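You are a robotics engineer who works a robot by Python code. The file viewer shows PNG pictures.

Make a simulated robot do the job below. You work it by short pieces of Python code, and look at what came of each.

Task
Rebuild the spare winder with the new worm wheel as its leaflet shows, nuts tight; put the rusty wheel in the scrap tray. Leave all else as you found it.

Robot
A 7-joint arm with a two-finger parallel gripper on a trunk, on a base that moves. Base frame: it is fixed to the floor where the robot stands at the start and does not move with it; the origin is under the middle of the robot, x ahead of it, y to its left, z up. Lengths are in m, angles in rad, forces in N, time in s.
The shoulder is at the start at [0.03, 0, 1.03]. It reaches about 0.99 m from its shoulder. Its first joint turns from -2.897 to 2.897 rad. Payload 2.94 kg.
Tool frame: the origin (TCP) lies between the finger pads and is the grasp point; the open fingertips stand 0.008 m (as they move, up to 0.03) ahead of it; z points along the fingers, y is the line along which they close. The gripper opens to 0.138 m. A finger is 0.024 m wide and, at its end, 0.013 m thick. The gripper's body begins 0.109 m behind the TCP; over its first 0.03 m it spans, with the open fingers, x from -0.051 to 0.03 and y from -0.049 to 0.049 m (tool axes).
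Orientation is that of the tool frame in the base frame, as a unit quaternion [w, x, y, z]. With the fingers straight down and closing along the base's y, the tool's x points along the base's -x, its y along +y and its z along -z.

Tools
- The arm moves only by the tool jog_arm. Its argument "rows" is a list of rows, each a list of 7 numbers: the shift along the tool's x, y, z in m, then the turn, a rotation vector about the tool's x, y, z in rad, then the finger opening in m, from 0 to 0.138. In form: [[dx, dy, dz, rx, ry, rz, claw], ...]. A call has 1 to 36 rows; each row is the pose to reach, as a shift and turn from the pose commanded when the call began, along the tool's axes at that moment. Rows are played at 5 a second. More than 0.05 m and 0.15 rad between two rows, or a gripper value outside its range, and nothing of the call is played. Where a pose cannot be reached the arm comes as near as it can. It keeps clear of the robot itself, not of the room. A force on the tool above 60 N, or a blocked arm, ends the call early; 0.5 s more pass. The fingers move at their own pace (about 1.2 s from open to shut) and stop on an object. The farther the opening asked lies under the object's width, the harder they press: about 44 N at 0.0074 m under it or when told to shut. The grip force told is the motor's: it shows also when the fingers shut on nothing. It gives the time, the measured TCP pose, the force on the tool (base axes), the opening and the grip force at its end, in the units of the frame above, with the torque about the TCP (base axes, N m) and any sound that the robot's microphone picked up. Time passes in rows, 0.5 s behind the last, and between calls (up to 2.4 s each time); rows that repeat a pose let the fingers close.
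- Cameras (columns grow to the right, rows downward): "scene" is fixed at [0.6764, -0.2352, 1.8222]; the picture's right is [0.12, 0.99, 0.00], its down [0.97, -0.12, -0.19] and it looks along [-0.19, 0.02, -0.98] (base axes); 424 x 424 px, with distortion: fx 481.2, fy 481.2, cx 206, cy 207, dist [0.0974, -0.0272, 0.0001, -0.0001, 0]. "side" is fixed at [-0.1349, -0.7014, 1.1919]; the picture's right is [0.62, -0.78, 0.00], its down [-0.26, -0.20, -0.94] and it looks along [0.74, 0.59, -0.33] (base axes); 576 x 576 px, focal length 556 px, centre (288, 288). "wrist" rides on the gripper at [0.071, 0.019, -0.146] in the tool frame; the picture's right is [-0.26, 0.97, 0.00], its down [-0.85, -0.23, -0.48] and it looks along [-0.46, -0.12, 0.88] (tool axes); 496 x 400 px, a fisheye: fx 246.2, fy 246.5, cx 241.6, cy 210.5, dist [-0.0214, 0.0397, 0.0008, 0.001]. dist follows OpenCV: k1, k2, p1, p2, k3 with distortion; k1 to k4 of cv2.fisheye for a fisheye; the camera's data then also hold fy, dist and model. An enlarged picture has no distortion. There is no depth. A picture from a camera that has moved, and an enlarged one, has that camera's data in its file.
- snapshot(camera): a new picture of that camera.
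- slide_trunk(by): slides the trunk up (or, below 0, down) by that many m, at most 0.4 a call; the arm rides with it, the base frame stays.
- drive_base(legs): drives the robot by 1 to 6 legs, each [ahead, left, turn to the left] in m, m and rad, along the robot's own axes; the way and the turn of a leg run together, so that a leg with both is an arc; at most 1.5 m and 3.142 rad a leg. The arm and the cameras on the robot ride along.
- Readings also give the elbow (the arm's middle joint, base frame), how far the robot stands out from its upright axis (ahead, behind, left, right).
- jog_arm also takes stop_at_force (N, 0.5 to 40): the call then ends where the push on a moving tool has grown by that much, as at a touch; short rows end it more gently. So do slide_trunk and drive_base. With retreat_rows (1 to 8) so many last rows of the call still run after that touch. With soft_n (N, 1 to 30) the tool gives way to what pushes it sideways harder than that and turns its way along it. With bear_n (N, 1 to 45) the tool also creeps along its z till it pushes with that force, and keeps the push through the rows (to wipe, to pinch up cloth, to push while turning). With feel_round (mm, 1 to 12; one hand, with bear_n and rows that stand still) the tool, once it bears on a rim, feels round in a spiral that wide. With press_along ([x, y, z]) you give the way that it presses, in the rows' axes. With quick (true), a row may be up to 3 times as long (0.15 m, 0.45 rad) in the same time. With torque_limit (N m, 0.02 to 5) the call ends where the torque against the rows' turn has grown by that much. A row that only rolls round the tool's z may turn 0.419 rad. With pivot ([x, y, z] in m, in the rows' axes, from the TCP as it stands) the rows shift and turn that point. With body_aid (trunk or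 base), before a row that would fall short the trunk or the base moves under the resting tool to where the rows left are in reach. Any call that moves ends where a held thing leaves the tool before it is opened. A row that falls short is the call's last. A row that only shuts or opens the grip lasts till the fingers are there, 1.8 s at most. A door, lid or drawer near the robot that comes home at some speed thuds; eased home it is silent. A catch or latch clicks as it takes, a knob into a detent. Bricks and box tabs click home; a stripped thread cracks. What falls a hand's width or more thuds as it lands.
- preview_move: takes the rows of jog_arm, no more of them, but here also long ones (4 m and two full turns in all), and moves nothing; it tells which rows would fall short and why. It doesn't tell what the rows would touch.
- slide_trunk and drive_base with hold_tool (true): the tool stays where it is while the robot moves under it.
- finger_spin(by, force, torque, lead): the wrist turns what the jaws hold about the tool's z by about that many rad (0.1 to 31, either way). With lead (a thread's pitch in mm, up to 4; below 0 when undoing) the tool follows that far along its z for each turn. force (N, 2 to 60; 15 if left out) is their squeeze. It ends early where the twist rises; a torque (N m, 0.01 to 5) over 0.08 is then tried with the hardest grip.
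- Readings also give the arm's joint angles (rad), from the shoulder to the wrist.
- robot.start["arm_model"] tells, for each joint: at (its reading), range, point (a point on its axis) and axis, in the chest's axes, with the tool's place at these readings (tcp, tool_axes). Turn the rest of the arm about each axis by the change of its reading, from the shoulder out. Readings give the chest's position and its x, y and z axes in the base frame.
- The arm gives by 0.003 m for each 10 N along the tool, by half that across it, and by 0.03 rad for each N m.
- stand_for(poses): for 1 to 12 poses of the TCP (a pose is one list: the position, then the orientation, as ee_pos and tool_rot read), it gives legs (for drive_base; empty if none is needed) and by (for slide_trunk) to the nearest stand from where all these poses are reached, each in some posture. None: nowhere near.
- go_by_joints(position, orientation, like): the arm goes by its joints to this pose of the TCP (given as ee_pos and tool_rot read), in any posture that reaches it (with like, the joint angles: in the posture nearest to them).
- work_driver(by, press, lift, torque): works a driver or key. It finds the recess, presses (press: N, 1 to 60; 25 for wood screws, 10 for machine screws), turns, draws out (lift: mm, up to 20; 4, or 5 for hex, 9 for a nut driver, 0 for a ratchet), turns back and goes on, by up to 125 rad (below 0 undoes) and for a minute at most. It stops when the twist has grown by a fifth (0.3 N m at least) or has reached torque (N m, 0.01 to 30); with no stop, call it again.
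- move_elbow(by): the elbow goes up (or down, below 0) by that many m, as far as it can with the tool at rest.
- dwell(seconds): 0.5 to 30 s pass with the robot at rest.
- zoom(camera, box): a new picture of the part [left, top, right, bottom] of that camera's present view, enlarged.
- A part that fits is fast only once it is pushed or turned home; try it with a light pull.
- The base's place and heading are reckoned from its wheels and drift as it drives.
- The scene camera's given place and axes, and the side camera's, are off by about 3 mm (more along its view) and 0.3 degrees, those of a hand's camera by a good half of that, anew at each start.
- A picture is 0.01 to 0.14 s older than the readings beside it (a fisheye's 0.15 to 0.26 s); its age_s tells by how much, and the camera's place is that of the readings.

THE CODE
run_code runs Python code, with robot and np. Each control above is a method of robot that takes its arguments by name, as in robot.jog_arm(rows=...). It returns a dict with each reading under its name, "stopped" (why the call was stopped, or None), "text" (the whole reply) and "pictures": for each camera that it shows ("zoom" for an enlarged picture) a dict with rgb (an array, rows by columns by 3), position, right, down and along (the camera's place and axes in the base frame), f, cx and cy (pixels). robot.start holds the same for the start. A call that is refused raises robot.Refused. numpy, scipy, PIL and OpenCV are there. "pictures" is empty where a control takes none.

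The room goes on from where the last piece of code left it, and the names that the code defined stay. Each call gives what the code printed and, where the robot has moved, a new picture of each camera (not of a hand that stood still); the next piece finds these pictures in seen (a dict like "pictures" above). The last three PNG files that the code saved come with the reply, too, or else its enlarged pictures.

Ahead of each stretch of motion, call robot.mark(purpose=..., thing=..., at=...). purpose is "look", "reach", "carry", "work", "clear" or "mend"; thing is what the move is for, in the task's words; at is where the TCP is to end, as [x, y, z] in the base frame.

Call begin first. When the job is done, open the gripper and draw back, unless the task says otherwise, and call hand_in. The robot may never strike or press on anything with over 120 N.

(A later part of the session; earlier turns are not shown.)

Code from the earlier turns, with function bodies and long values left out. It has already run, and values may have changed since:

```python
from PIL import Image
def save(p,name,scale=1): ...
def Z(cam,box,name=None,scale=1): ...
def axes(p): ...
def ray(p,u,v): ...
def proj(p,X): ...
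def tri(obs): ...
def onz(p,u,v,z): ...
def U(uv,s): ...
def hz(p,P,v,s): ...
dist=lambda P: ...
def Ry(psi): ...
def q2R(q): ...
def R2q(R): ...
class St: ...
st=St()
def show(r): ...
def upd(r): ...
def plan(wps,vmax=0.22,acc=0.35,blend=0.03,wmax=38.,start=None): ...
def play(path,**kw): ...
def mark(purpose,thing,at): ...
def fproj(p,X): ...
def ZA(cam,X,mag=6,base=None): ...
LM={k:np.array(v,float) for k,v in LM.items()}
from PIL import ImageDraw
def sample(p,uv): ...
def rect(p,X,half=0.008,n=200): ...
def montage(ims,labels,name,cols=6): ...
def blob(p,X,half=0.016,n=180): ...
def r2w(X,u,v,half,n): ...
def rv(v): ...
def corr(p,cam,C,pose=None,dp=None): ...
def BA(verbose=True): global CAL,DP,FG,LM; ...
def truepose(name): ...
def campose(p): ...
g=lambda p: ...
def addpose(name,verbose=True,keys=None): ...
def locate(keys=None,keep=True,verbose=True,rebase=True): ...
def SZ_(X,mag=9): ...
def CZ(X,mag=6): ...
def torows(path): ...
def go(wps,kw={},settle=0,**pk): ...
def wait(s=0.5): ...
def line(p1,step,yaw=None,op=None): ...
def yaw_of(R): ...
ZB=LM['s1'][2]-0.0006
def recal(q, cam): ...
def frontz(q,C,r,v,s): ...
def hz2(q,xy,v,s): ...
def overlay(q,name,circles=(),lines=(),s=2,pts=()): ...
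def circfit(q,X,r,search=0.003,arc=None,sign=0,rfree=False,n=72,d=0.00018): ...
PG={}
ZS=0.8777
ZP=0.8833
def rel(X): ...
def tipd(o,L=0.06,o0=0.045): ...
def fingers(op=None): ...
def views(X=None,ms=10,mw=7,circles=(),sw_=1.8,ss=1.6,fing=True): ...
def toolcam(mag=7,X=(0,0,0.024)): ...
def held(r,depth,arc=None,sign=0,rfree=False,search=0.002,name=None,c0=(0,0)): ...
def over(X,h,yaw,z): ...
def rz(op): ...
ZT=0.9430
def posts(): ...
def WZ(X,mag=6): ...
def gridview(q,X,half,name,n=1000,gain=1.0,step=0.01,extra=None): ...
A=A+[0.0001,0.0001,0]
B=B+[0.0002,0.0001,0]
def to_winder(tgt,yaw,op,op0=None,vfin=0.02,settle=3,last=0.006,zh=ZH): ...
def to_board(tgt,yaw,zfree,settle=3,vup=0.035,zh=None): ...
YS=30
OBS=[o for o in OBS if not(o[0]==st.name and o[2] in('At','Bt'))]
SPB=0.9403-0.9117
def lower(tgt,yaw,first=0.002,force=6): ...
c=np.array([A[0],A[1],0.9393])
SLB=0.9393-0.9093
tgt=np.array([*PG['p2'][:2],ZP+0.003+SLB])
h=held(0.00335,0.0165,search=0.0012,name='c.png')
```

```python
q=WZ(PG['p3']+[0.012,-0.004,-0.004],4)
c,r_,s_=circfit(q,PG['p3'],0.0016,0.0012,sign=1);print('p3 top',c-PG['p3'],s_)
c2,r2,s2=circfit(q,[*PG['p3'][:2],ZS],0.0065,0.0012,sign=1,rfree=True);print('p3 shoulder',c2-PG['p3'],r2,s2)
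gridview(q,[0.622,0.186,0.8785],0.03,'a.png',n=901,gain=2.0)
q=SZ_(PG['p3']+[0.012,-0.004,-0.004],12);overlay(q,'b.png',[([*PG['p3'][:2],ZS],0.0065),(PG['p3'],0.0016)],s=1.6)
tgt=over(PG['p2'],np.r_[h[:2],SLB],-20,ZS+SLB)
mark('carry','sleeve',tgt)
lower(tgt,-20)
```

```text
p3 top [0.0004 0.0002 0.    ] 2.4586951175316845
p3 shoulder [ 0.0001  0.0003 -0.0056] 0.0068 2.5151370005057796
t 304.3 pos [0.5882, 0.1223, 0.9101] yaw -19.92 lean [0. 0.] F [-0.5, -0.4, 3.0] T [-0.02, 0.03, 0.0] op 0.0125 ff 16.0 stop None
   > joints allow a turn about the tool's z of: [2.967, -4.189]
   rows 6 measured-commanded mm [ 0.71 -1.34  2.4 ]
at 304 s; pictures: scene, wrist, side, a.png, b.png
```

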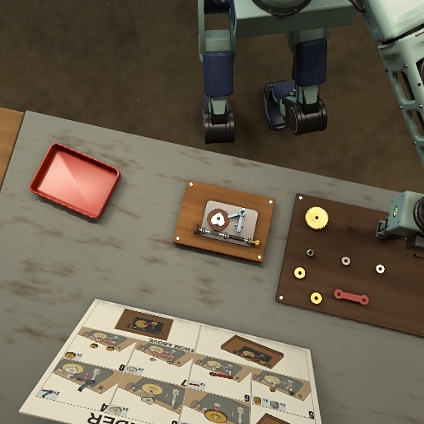

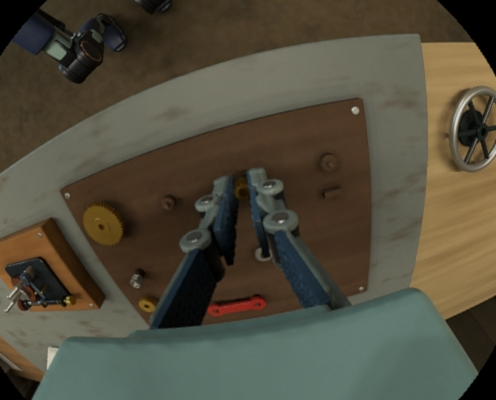

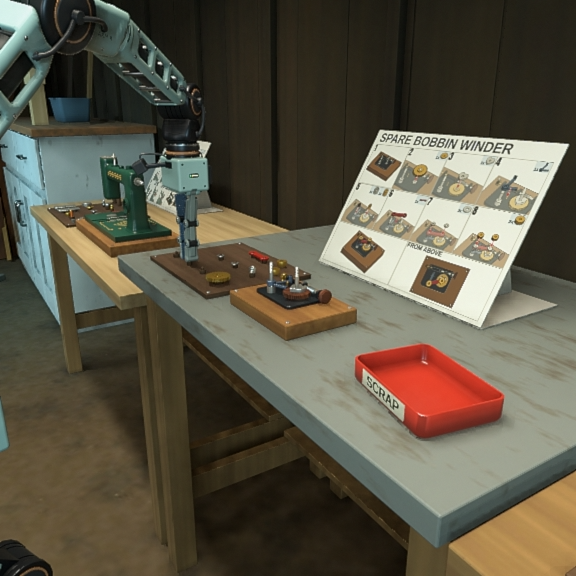

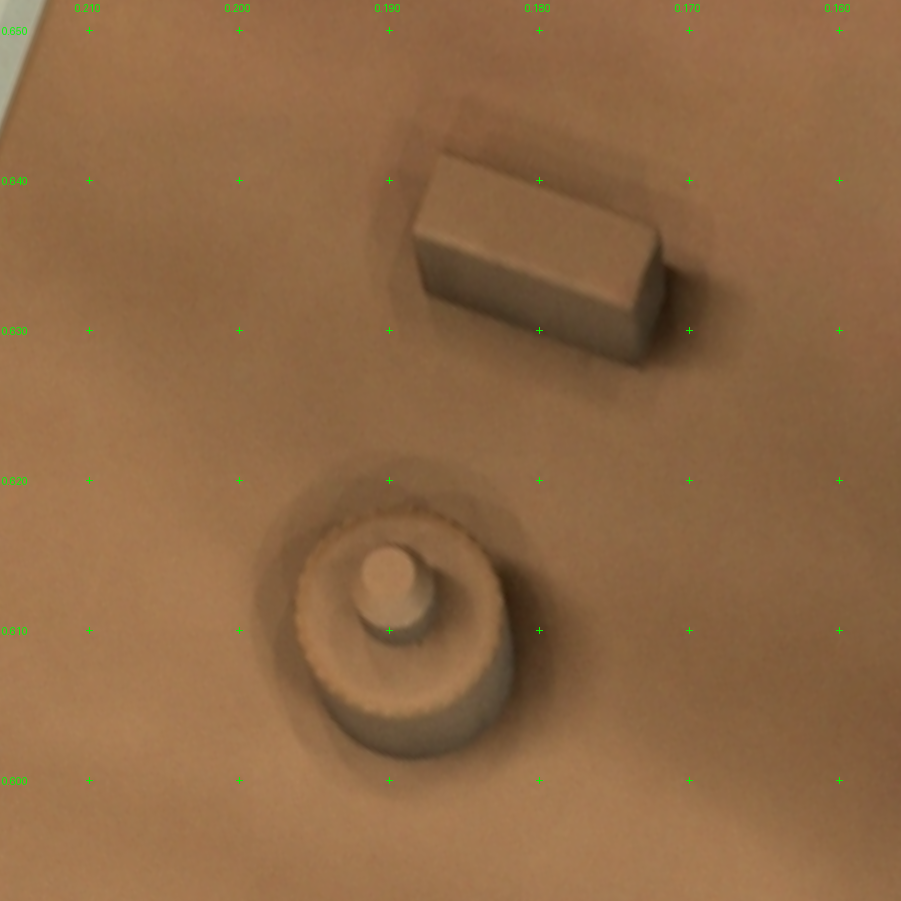

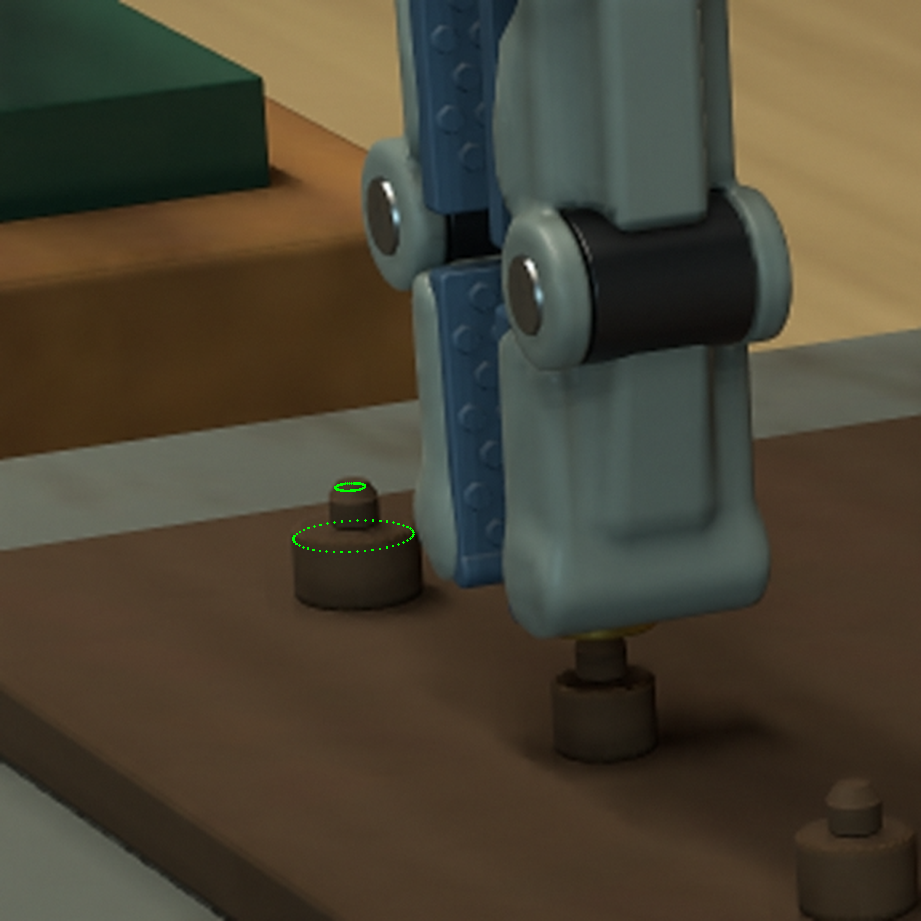

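```python
locate(rebase=False,keep=False);Z_SLEEVE_BOARD=st.P[2]
PG['p3'][:2]+=[0.0002,0.0002]
mark('clear','sleeve',st.cp+[0,0,0.03])
play([(st.cp+[0,0,0.0005],-20,0.0225)])
YV=-50;hv=np.array([-0.0075,0,0.0])
HUB=np.array([0.5186,-0.1495])
tgt=over(HUB,hv,YV,0.9060+rz(0.0145)+0.0005)
mark('reach','lever',tgt)
to_winder(tgt,YV,0.0235)
locate()
print('hub in tool',np.round(st.RT.T@(np.r_[HUB,0.9117]-st.P)*1000,2))
views([B[0],B[1],0.912],ms=9,mw=5,circles=[([*HUB,0.9117],0.0073),([B[0],B[1],ZT],0.0018)])
save(SZ_(PG['p2'],12),'c.png',1.2)
```

```text
locate ['w2', 'w4', 's1', 's3', 's4'] of 5 rms 0.61 true [0.5879 0.1231 0.9093] yaw -19.91 lean [0.0016 0.0012] true-cmd [ 0.44 -0.52  1.63] true-ee [-0.27  0.82 -0.77]
t 305.0 pos [0.5874, 0.1231, 0.9103] yaw -19.81 lean [-0.0017 -0.0099] F [0.8, 0.6, 0.4] T [0.0, 0.0, 0.01] op 0.0226 ff 0.1 stop None
   > joints allow a turn about the tool's z of: [2.967, -4.189]
   rows 1 measured-commanded mm [-0.09 -0.54  2.1 ]
t 308.7 pos [0.5127, -0.1442, 0.9346] yaw -49.90 lean [ 0.0046 -0.0043] F [0.3, -0.7, -0.1] T [-0.05, -0.01, -0.01] op 0.0226 ff 0.1 stop None
   > mean force: [-0.1, 0.06, 0.09]
   > joints allow a turn about the tool's z of: [3.142, -4.363]
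   rows 18 measured-commanded mm [-1.08 -0.45  3.42]
locate ['w1', 'w2', 'w3', 'w4', 's1', 's2'] of 6 rms 0.33 true [ 0.5133 -0.1443  0.9326] yaw -49.97 lean [ 0.004  -0.0049] true-cmd [-0.45 -0.54  1.47] true-ee [ 0.63 -0.1  -1.95]
hub in tool [-7.24  0.69 21.  ]
at 309 s; pictures: scene, wrist, side, b.png, a.png, c.png
```

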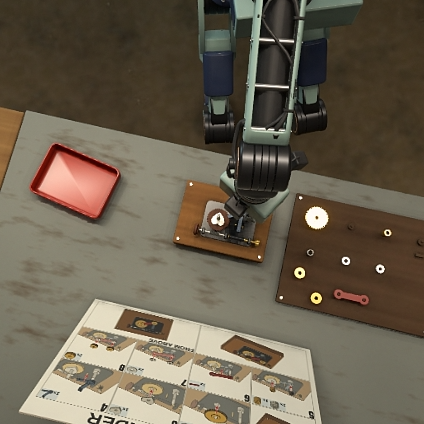

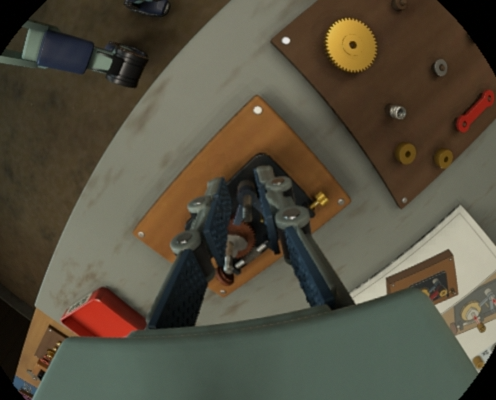

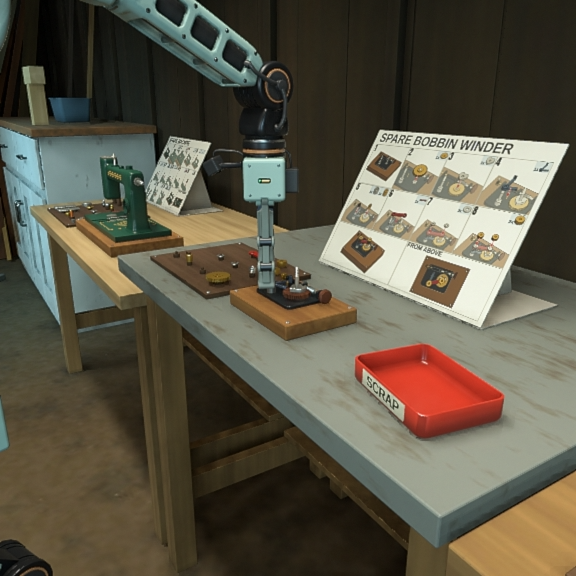

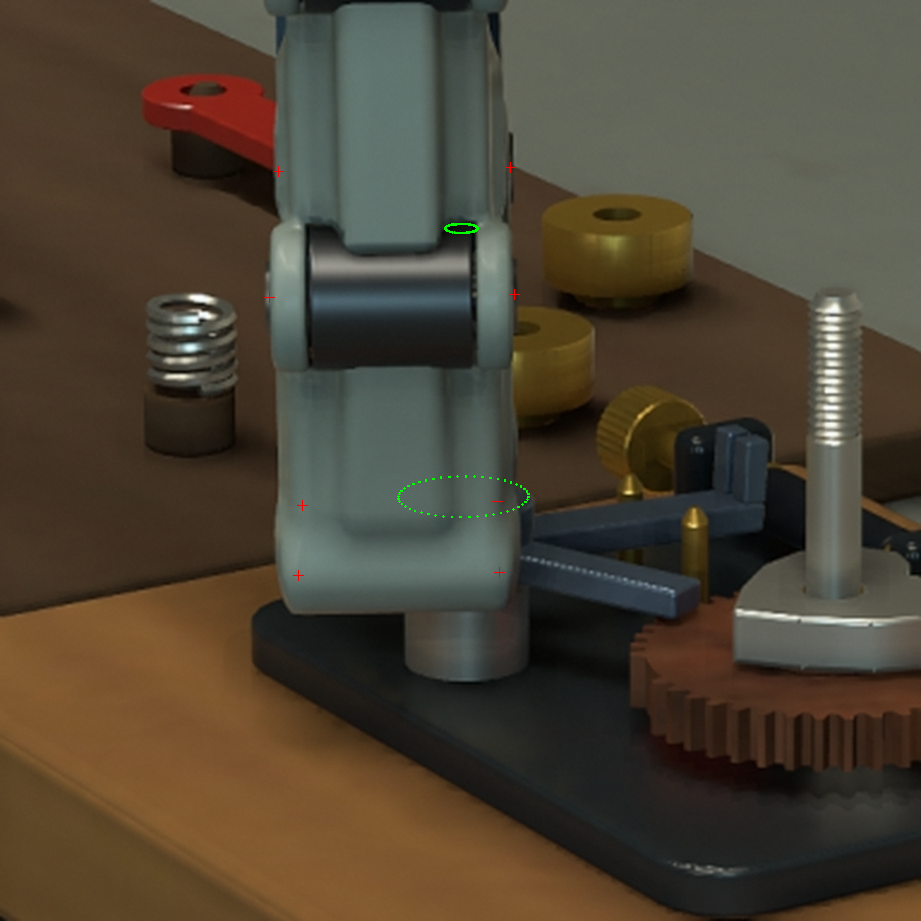

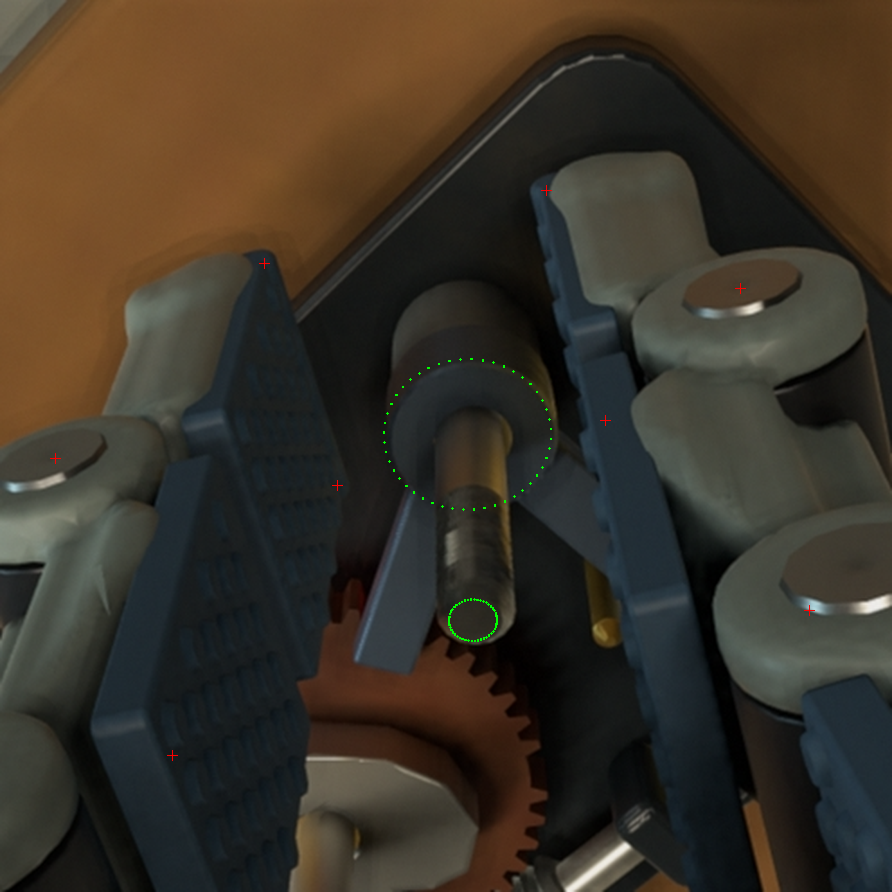

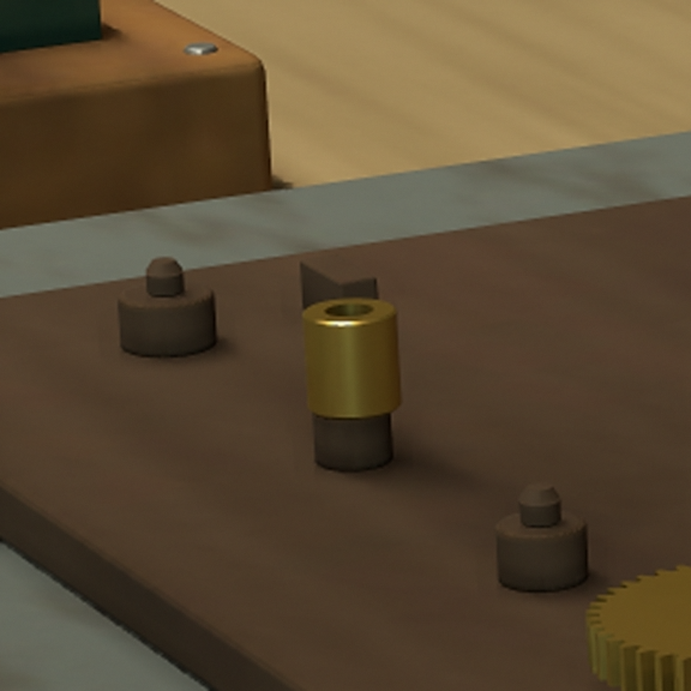

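```python
c=over(HUB+[0.0002,0.0001],hv,YV,0.9308)
mark('reach','lever',c)
play([(c,YV,0.0195),(c,YV,0.008),(c,YV,0.008)])
locate(rebase=False,keep=False)
print('hub in tool',np.round(st.RT.T@(np.r_[HUB,0.9117]-st.P)*1000,2))
views([B[0],B[1],0.912],ms=9,mw=5,circles=[([*HUB,0.9117],0.0073),([B[0],B[1],ZT],0.0018)])
```

```text
t 309.6 pos [0.5148, -0.143, 0.9317] yaw -49.90 lean [-0.0043 -0.0046] F [0.1, -0.3, 1.8] T [-0.01, 0.04, 0.01] op 0.0138 ff 27.4 stop None
   > joints allow a turn about the tool's z of: [3.142, -4.363]
   rows 3 measured-commanded mm [0.82 0.65 0.9 ]
locate ['w1', 'w2', 'w3', 'w4', 's1', 's2'] of 6 rms 0.36 true [ 0.5144 -0.1436  0.9317] yaw -49.93 lean [ 0.0038 -0.0047] true-cmd [0.37 0.1  0.88] true-ee [-0.45 -0.55 -0.02]
hub in tool [-7.17 -0.58 20.02]
at 310 s; pictures: scene, wrist, side, b.png, a.png
```

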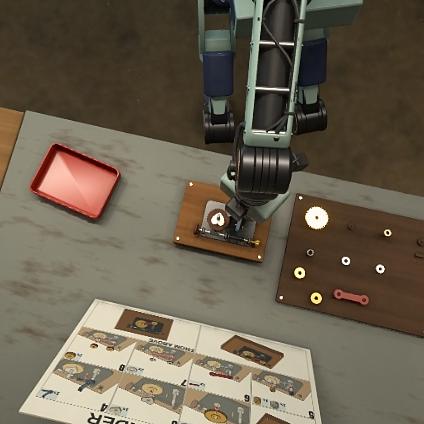

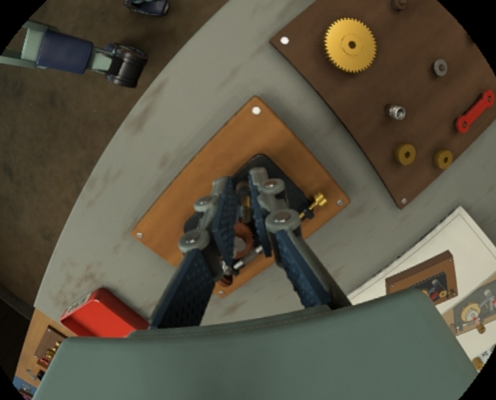

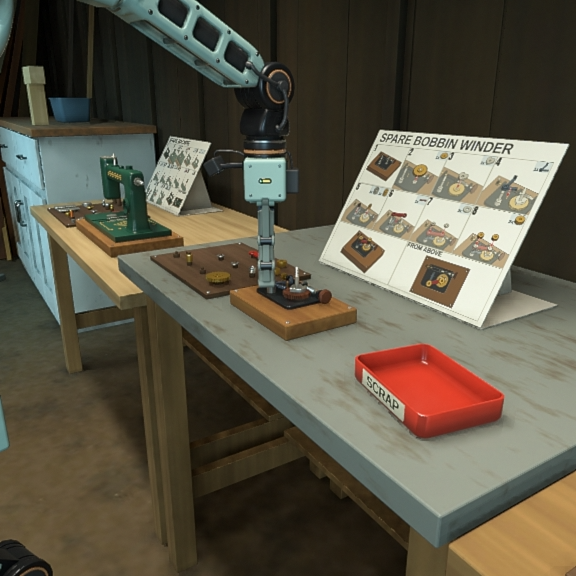

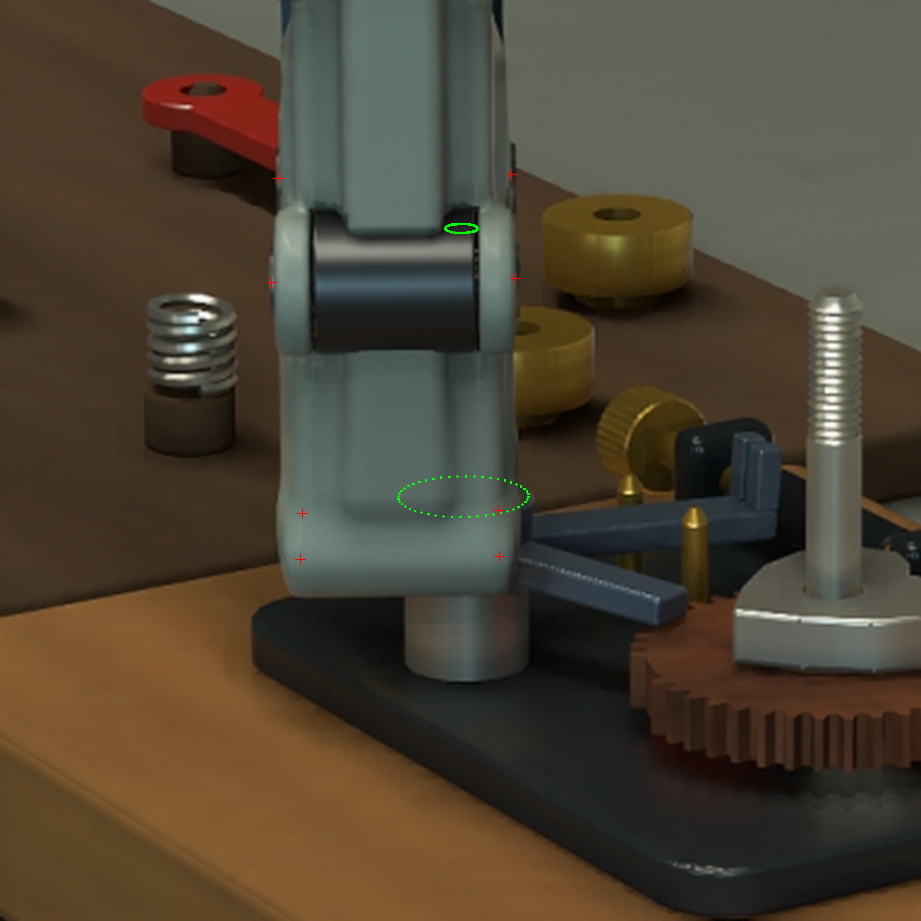

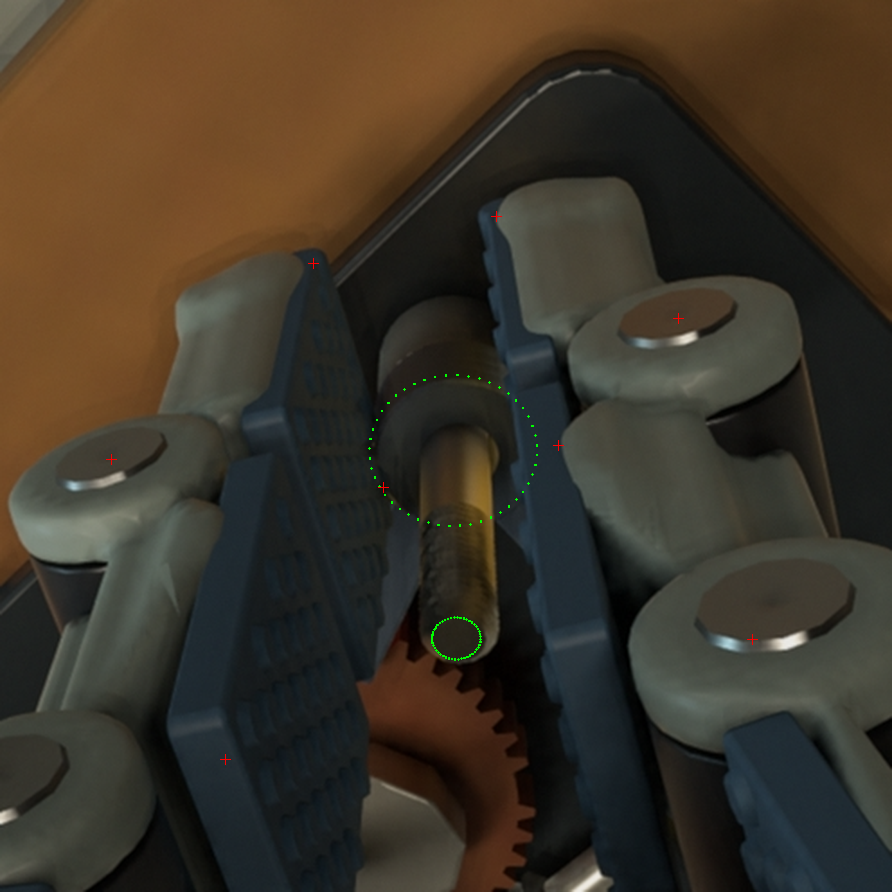

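```python
LVB=0.0279;hv=np.array([-0.0072,0,0.020])
tgt=over(PG['p3'],hv,YV+2,ZP+0.004+LVB)
mark('carry','lever',tgt)
to_board(tgt,YV+2,0.975,vup=0.03)
locate()
h=held(0.00335,0.0198,search=0.0015,name='c.png',c0=(0.0072,0))
print('peg - bore',np.round((PG['p3']-st.P-st.RT@[h[0],h[1],LVB])*1000,2))
views(PG['p3']+[0.004,-0.004,0.006],ms=10,mw=6,circles=[(PG['p3'],0.0016),([*PG['p3'][:2],ZB],0.0067),([*PG['p3'][:2],ZS],0.0067),(st.P+st.RT@h,0.0072,(255,0,0)),(st.P+st.RT@[h[0],h[1],LVB],0.0072,(255,0,0))])
```

```text
t 314.4 pos [0.6086, 0.1929, 0.9158] yaw -48.05 lean [-0.0039  0.0061] F [0.6, 0.0, 0.1] T [0.02, -0.02, 0.0] op 0.0138 ff 27.4 stop None
   > mean force: [0.2, 0.01, -0.29]
   > joints allow a turn about the tool's z of: [1.92, -4.712]
   rows 24 measured-commanded mm [ 1.95 -1.88  0.6 ]
locate ['w2', 's1', 's3', 's4'] of 4 rms 0.23 true [0.6082 0.1952 0.9158] yaw -47.92 lean [-0.0028  0.0062] true-cmd [1.57 0.46 0.6 ] true-ee [-0.38  2.35  0.  ]
held centre in the tool, mm [-7.75 -0.15 19.8 ] r 3.35
peg - bore [-1.75 -0.13 -4.55]
at 314 s; pictures: scene, wrist, side, c.png, b.png, a.png
```

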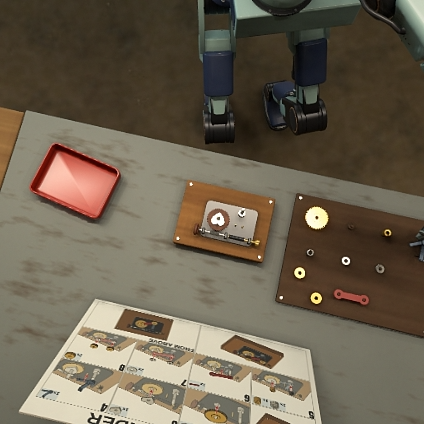

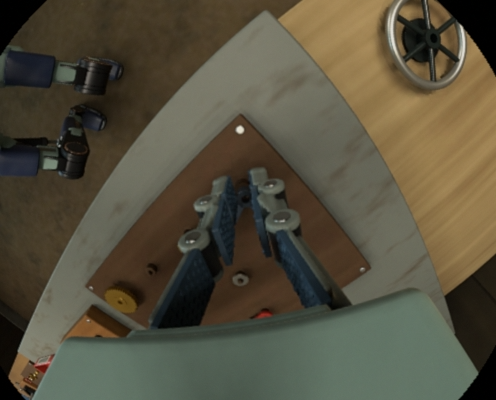

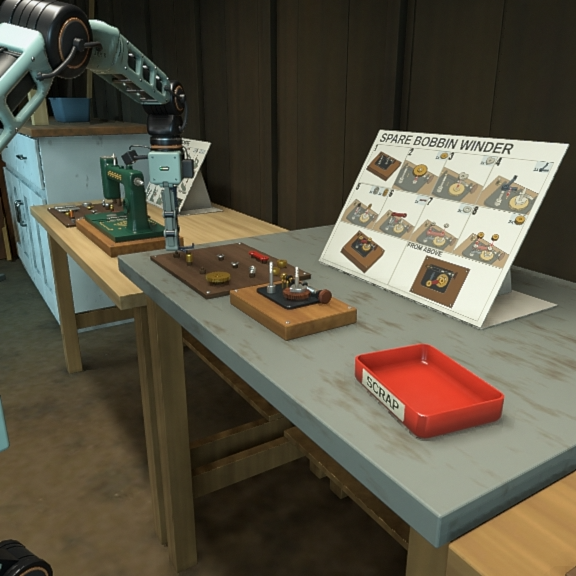

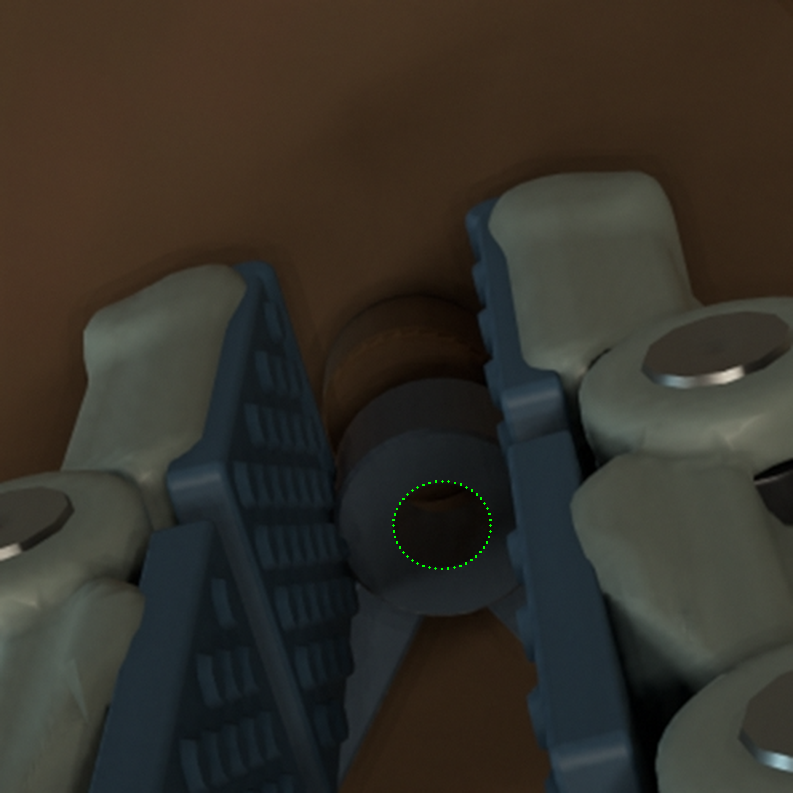

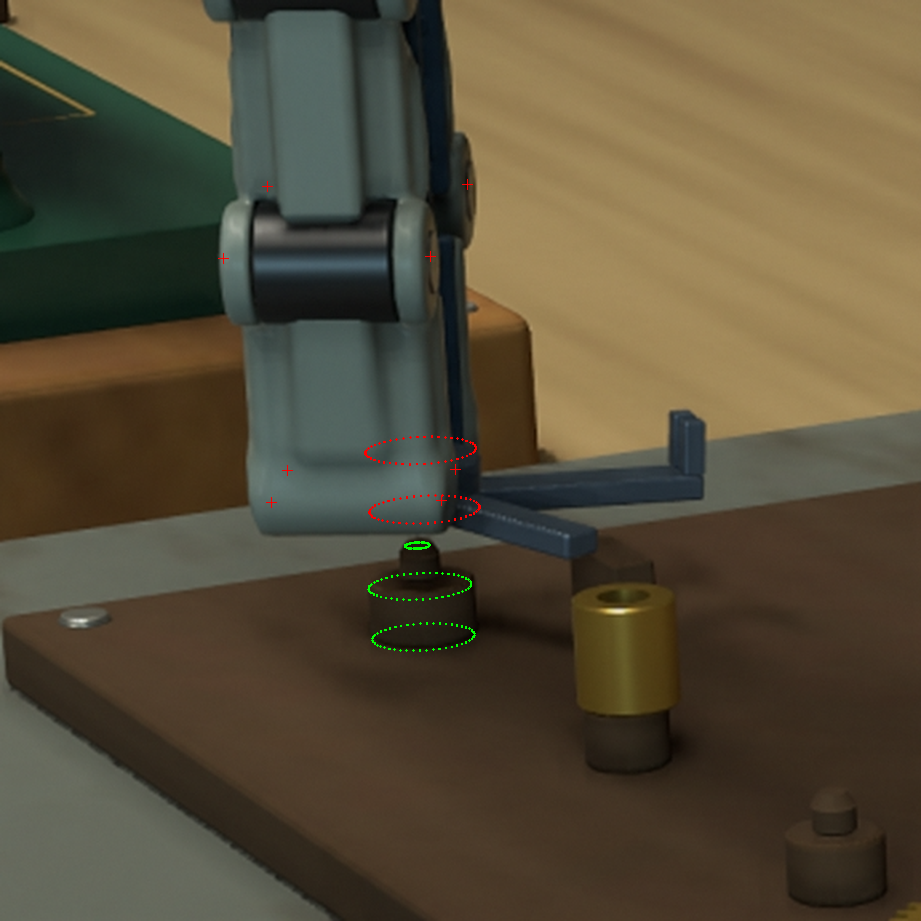

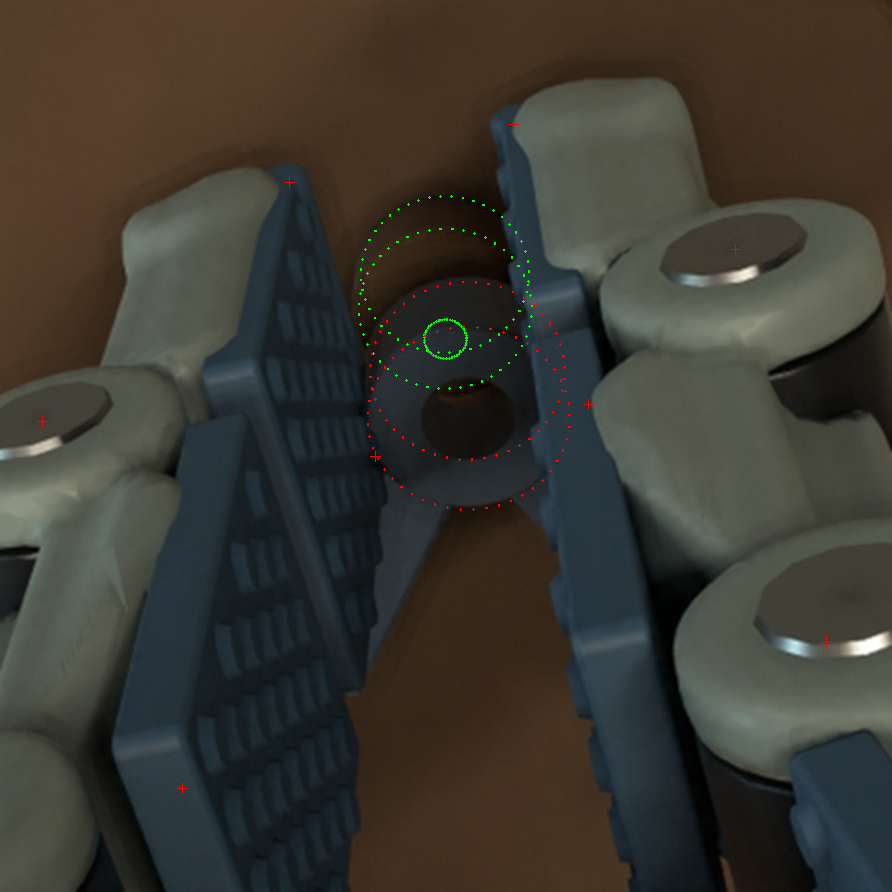

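```python
hv=np.array([-0.0073,-0.00015,LVB])
tgt=over(PG['p3'],hv,YV+2,ZS+LVB+0.0005)
mark('carry','lever',tgt)
lower(tgt,YV+2,force=8)
locate(rebase=False,keep=False)
views(PG['p3']+[0.004,-0.004,0.0],ms=10,mw=6,circles=[(PG['p3'],0.0016),([*PG['p3'][:2],ZS],0.0067)])
```

```text
t 316.5 pos [0.606, 0.1949, 0.9077] yaw -48.26 lean [ 0.0004 -0.0089] F [-0.2, 0.2, 2.2] T [-0.03, -0.01, -0.03] op 0.0138 ff 27.4 stop None
   > joints allow a turn about the tool's z of: [1.92, -4.712]
   rows 8 measured-commanded mm [-0.69 -0.06  1.6 ]
locate ['w2', 's1', 's3', 's4'] of 4 rms 0.58 true [0.6064 0.1954 0.9073] yaw -48.16 lean [ 0.0007 -0.0048] true-cmd [-0.3   0.42  1.19] true-ee [ 0.39  0.48 -0.41]
at 317 s; pictures: scene, wrist, side, b.png, a.png
```

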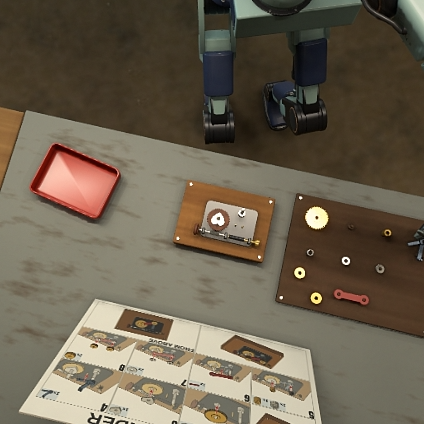

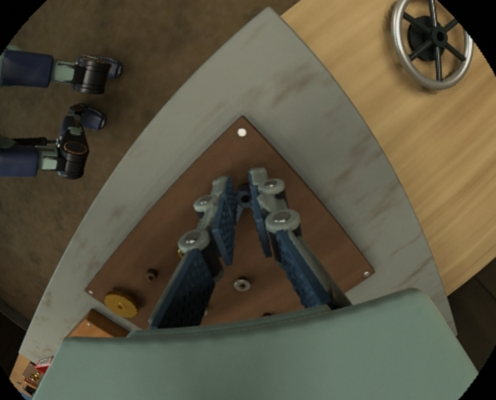

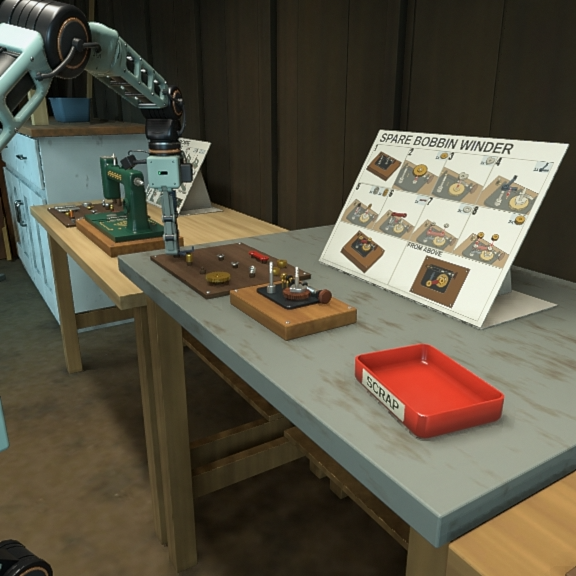

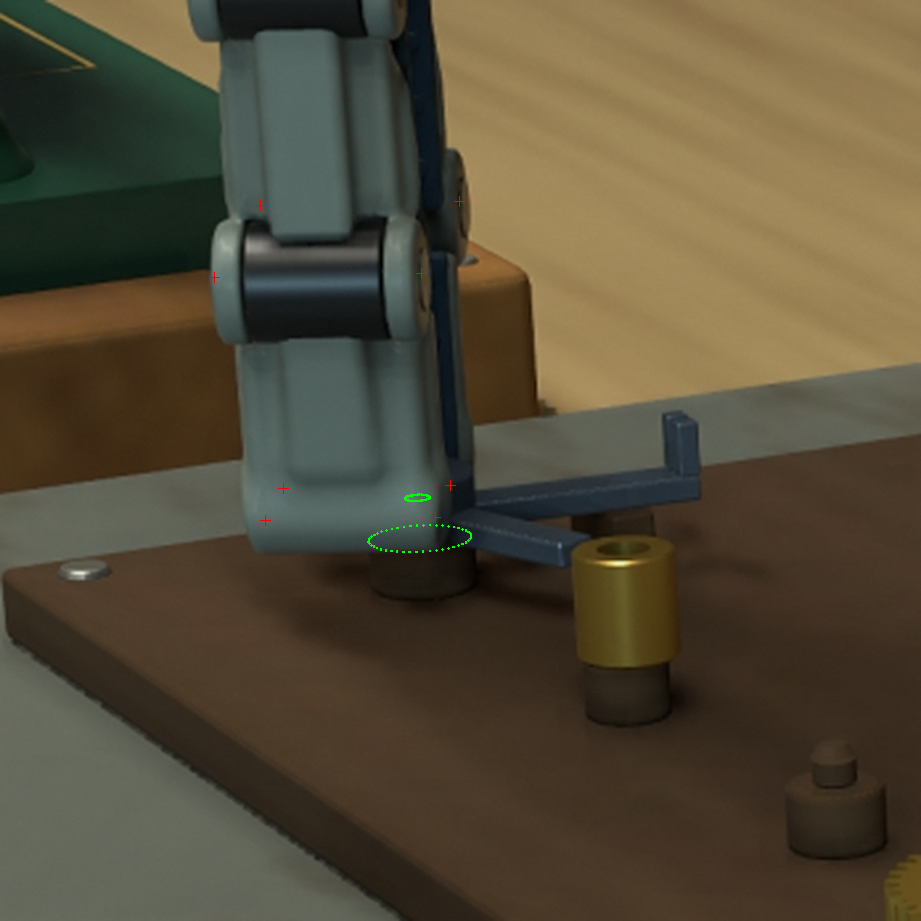

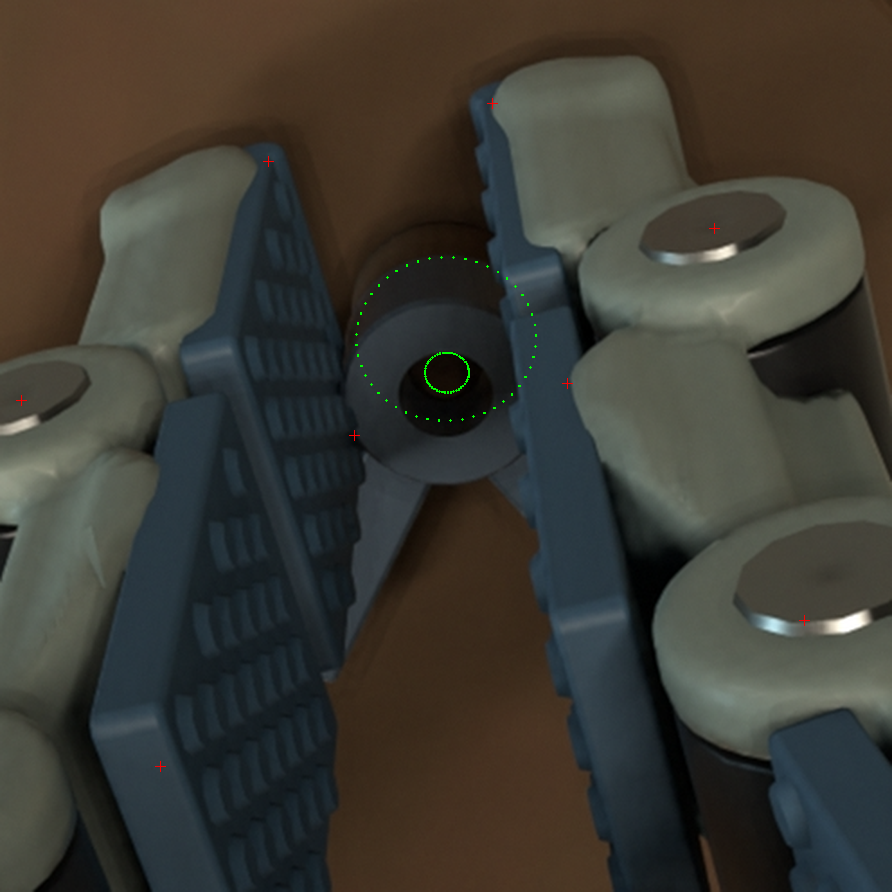

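```python
Z_LEVER_BOARD=st.P[2];P_LEVER_BOARD=st.P.copy()
BA(False);print({k:LM[k] for k in('A','B','w1','s1')},FG['ridge'])
ca=CZ([0.530,-0.185,0.905]);sa=SZ_([0.535,-0.19,0.908],9)
aw=np.radians(-19.6);ev=np.array([np.cos(aw),np.sin(aw),0]);eu=np.array([-np.sin(aw),np.cos(aw),0])
def UV(u,v,z): return np.r_[A[:2],0]+eu*u/1000+ev*v/1000+[0,0,z]
def uvview(q,z,name,half=55,n=1101,polys=(),circ=(),c=(5,0)):
    g=np.linspace(half,-half,n);vv,uu=np.meshgrid(g+c[1],g+c[0],indexing='ij')
    P=np.r_[A[:2],z]+uu[...,None]*eu/1000+vv[...,None]*ev/1000
    im=Image.fromarray(sample(q,proj(q,P)).astype(np.uint8));d=ImageDraw.Draw(im);s=(n-1)/(2*half)
    f=lambda u,v:((half+c[0]-u)*s,(half+c[1]-v)*s)
    for u in range(-50,61,10):
        d.text((f(u,0)[0]-8,2),str(u),fill=(0,255,0));d.text((2,f(0,u)[1]-5),str(u),fill=(0,255,0))
        for v in range(-50,61,10):
            x,y=f(u,v);d.line([x-3,y,x+3,y],fill=(0,255,0));d.line([x,y-3,x,y+3],fill=(0,255,0))
    for p in polys: d.line([f(*x) for x in list(p)+[p[0]]],fill=(255,0,255),width=2)
    im.save(name)
uvview(ca,0.905,'a.png')
save(sa,'b.png',2)
```

```text
cost 86.5 320
{'A': array([ 0.5255, -0.1963,  0.9408]), 'B': array([ 0.5187, -0.1495,  0.9407]), 'w1': array([ 0.4456, -0.2413,  0.8857]), 's1': array([ 0.4961, -0.0254,  0.8707])} [0.0111 0.0012 0.0264]
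at 317 s; pictures: a.png, b.png
```

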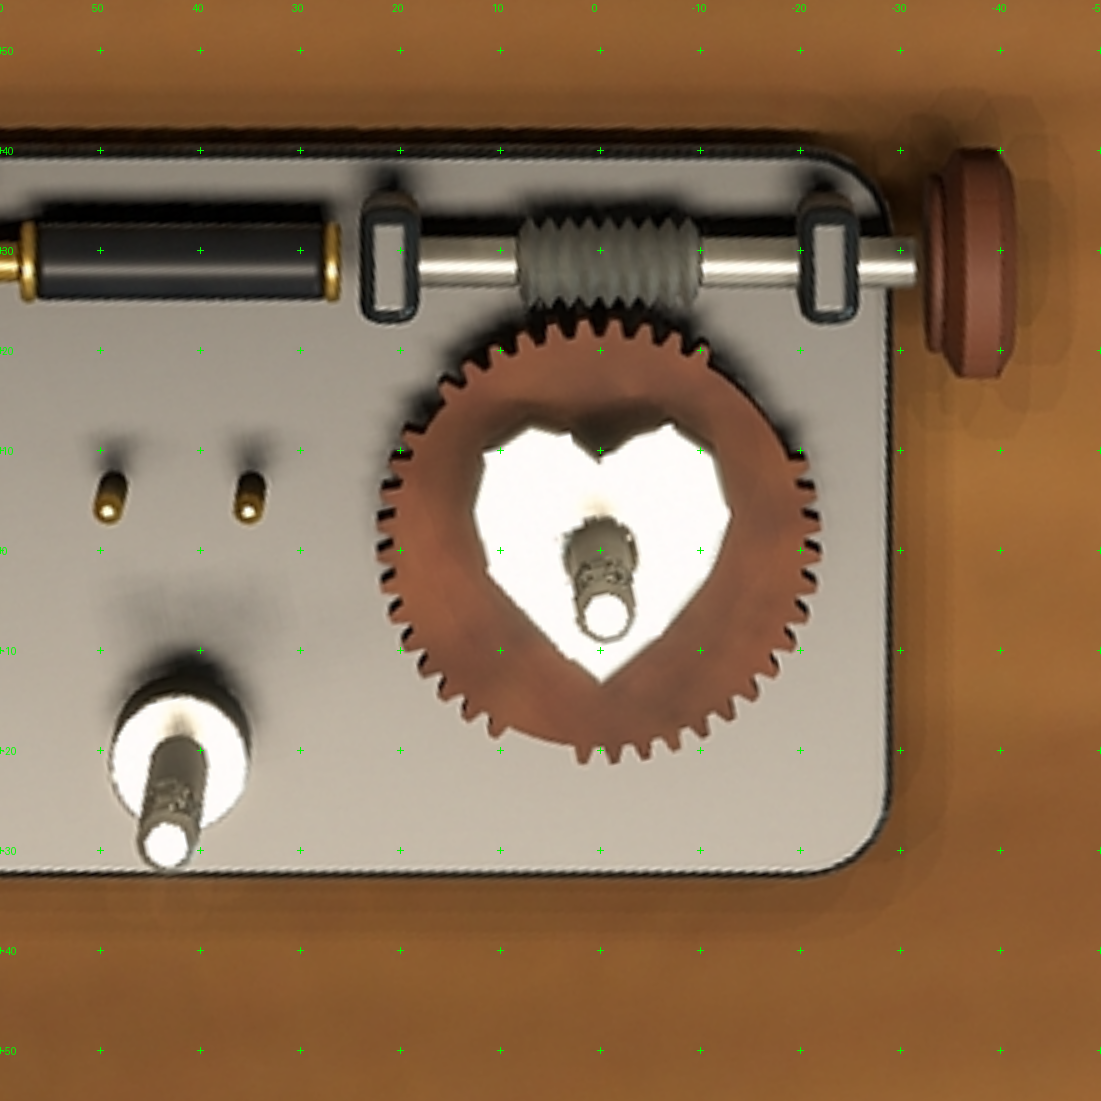

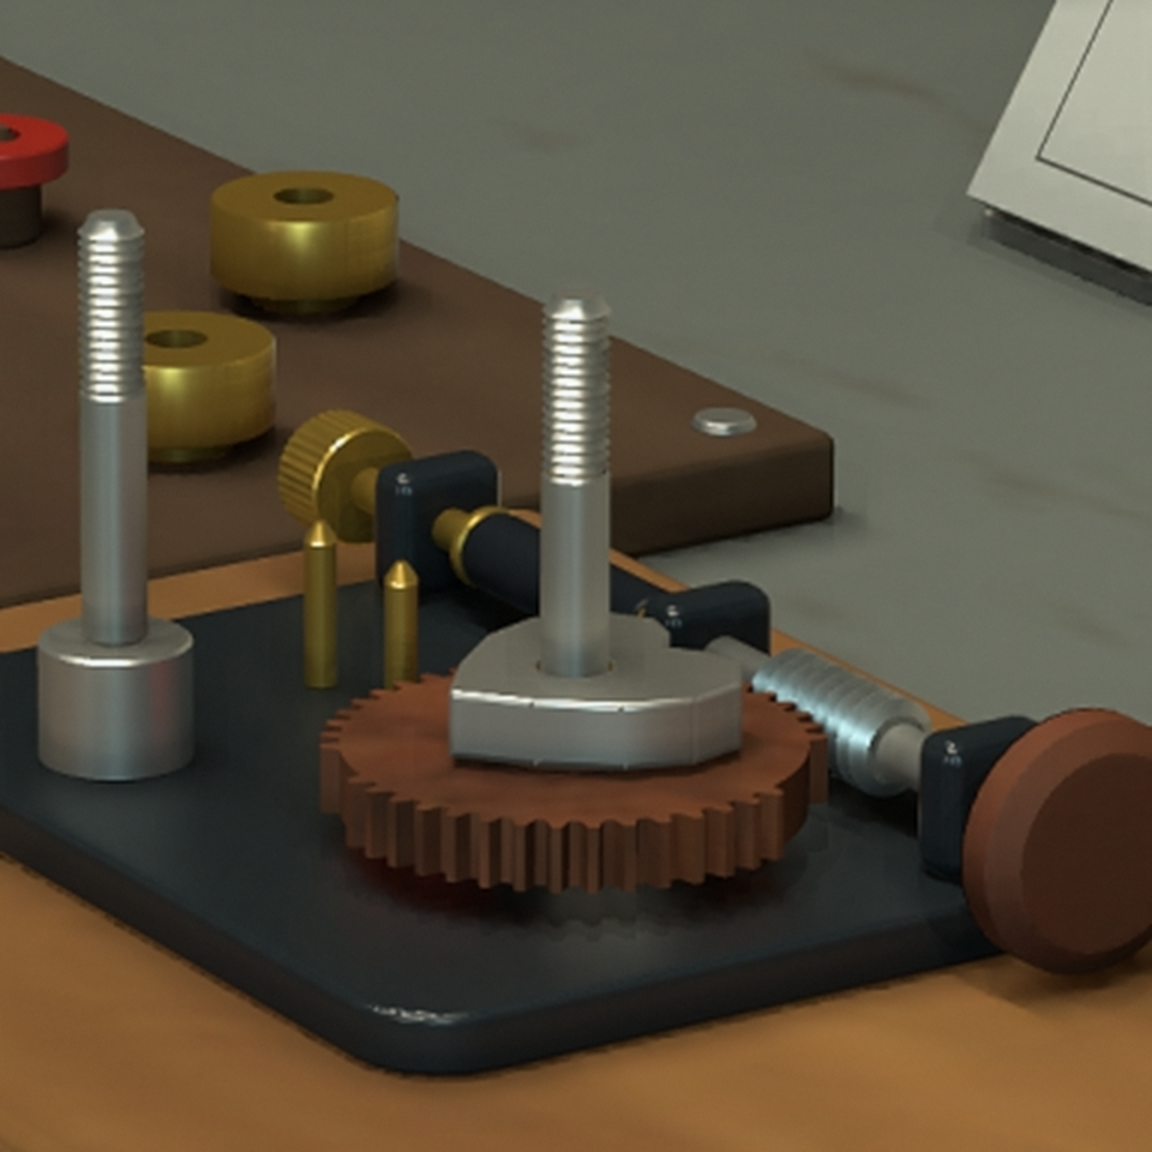

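```python
old={'w1':[0.4453,-0.2414,0.8863],'w2':[0.5,-0.0888,0.8863],'w3':[0.5508,-0.2791,0.8863],'w4':[0.6056,-0.1264,0.8862],'s1':[0.4959,-0.0258,0.8713],'s2':[0.6862,-0.0939,0.8713],'A':[0.5252,-0.1965,0.9412],'B':[0.5184,-0.1497,0.9412]}
dl=np.array([np.array(old[k])-LM[k] for k in old]);print(np.round(dl*1000,2));sh=dl.mean(0)
for k in LM: LM[k]=LM[k]+sh
CAL={k:v.copy() for k,v in CAL.items()}
CAL['scene'][:3]+=sh;CAL['side'][:3]+=sh;CAL['mount'][2]-=sh[2]
print(CAL,{k:LM[k] for k in('s3','s4','At','Bt')})
mark('clear','lever',st.cp+[0,0,0.03])
play([(st.cp+[0,0,0.0005],YV+2,0.023)])
YC=-19.6
tgt=UV(-0.2,3.0,0.9064+rz(0.0255)+0.001)
mark('reach','heart cam',tgt)
to_winder(tgt,YC,0.034)
locate()
print('post in tool',np.round(st.RT.T@(np.r_[A[:2],0.9093]-st.P)*1000,2))
views([A[0],A[1],0.910],ms=9,mw=5,circles=[([A[0],A[1],0.9093],0.0033),([A[0],A[1],ZT],0.0018)])
save(SZ_(PG['p3']+[0.01,-0.01,0],12),'c.png',1.2)
```

```text
[[-0.3  -0.06  0.56]
 [-0.17 -0.3   0.56]
 [-0.47 -0.02  0.58]
 [-0.34 -0.24  0.49]
 [-0.18 -0.4   0.59]
 [-0.53 -0.44  0.61]
 [-0.34 -0.17  0.44]
 [-0.29 -0.21  0.47]]
{'scene': array([-0.0003, -0.0003,  0.0002, -0.0028,  0.0012,  0.0018]), 'side': array([-0.0001,  0.0017,  0.0015,  0.0017, -0.0022, -0.0003]), 'mount': array([-0.0003, -0.0006, -0.0003,  0.0024,  0.0027,  0.0003])} {'s3': array([0.7782, 0.1633, 0.8712]), 's4': array([0.5873, 0.2312, 0.8712]), 'At': array([ 0.5253, -0.1967,  0.9436]), 'Bt': array([ 0.5187, -0.1499,  0.9436])}
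t 317.1 pos [0.6057, 0.194, 0.9061] yaw -48.26 lean [ 0.0004 -0.0089] F [0.1, -0.2, -0.4] T [0.0, 0.03, -0.02] op 0.023 ff 0.1 stop None
   > joints allow a turn about the tool's z of: [1.92, -4.712]
   rows 1 measured-commanded mm [-0.99 -0.96 -0.5 ]
t 321.4 pos [0.525, -0.1975, 0.9365] yaw -20.04 lean [ 0.0006 -0.0082] F [0.2, -0.1, 0.0] T [0.01, 0.02, -0.02] op 0.0339 ff 0.0 stop None
   > mean force: [0.09, 0.01, 0.42]
   > joints allow a turn about the tool's z of: [3.142, -3.665]
   rows 21 measured-commanded mm [-3.05  0.11  3.24]
locate ['w1', 'w2', 'w4', 's1', 's2'] of 5 rms 0.21 true [ 0.5254 -0.1975  0.9354] yaw -20.08 lean [ 0.0016 -0.0058] true-cmd [-2.68  0.11  2.13] true-ee [ 0.38 -0.   -1.11]
post in tool [ 0.54  1.12 26.08]
at 321 s; pictures: scene, wrist, side, b.png, a.png, c.png
```

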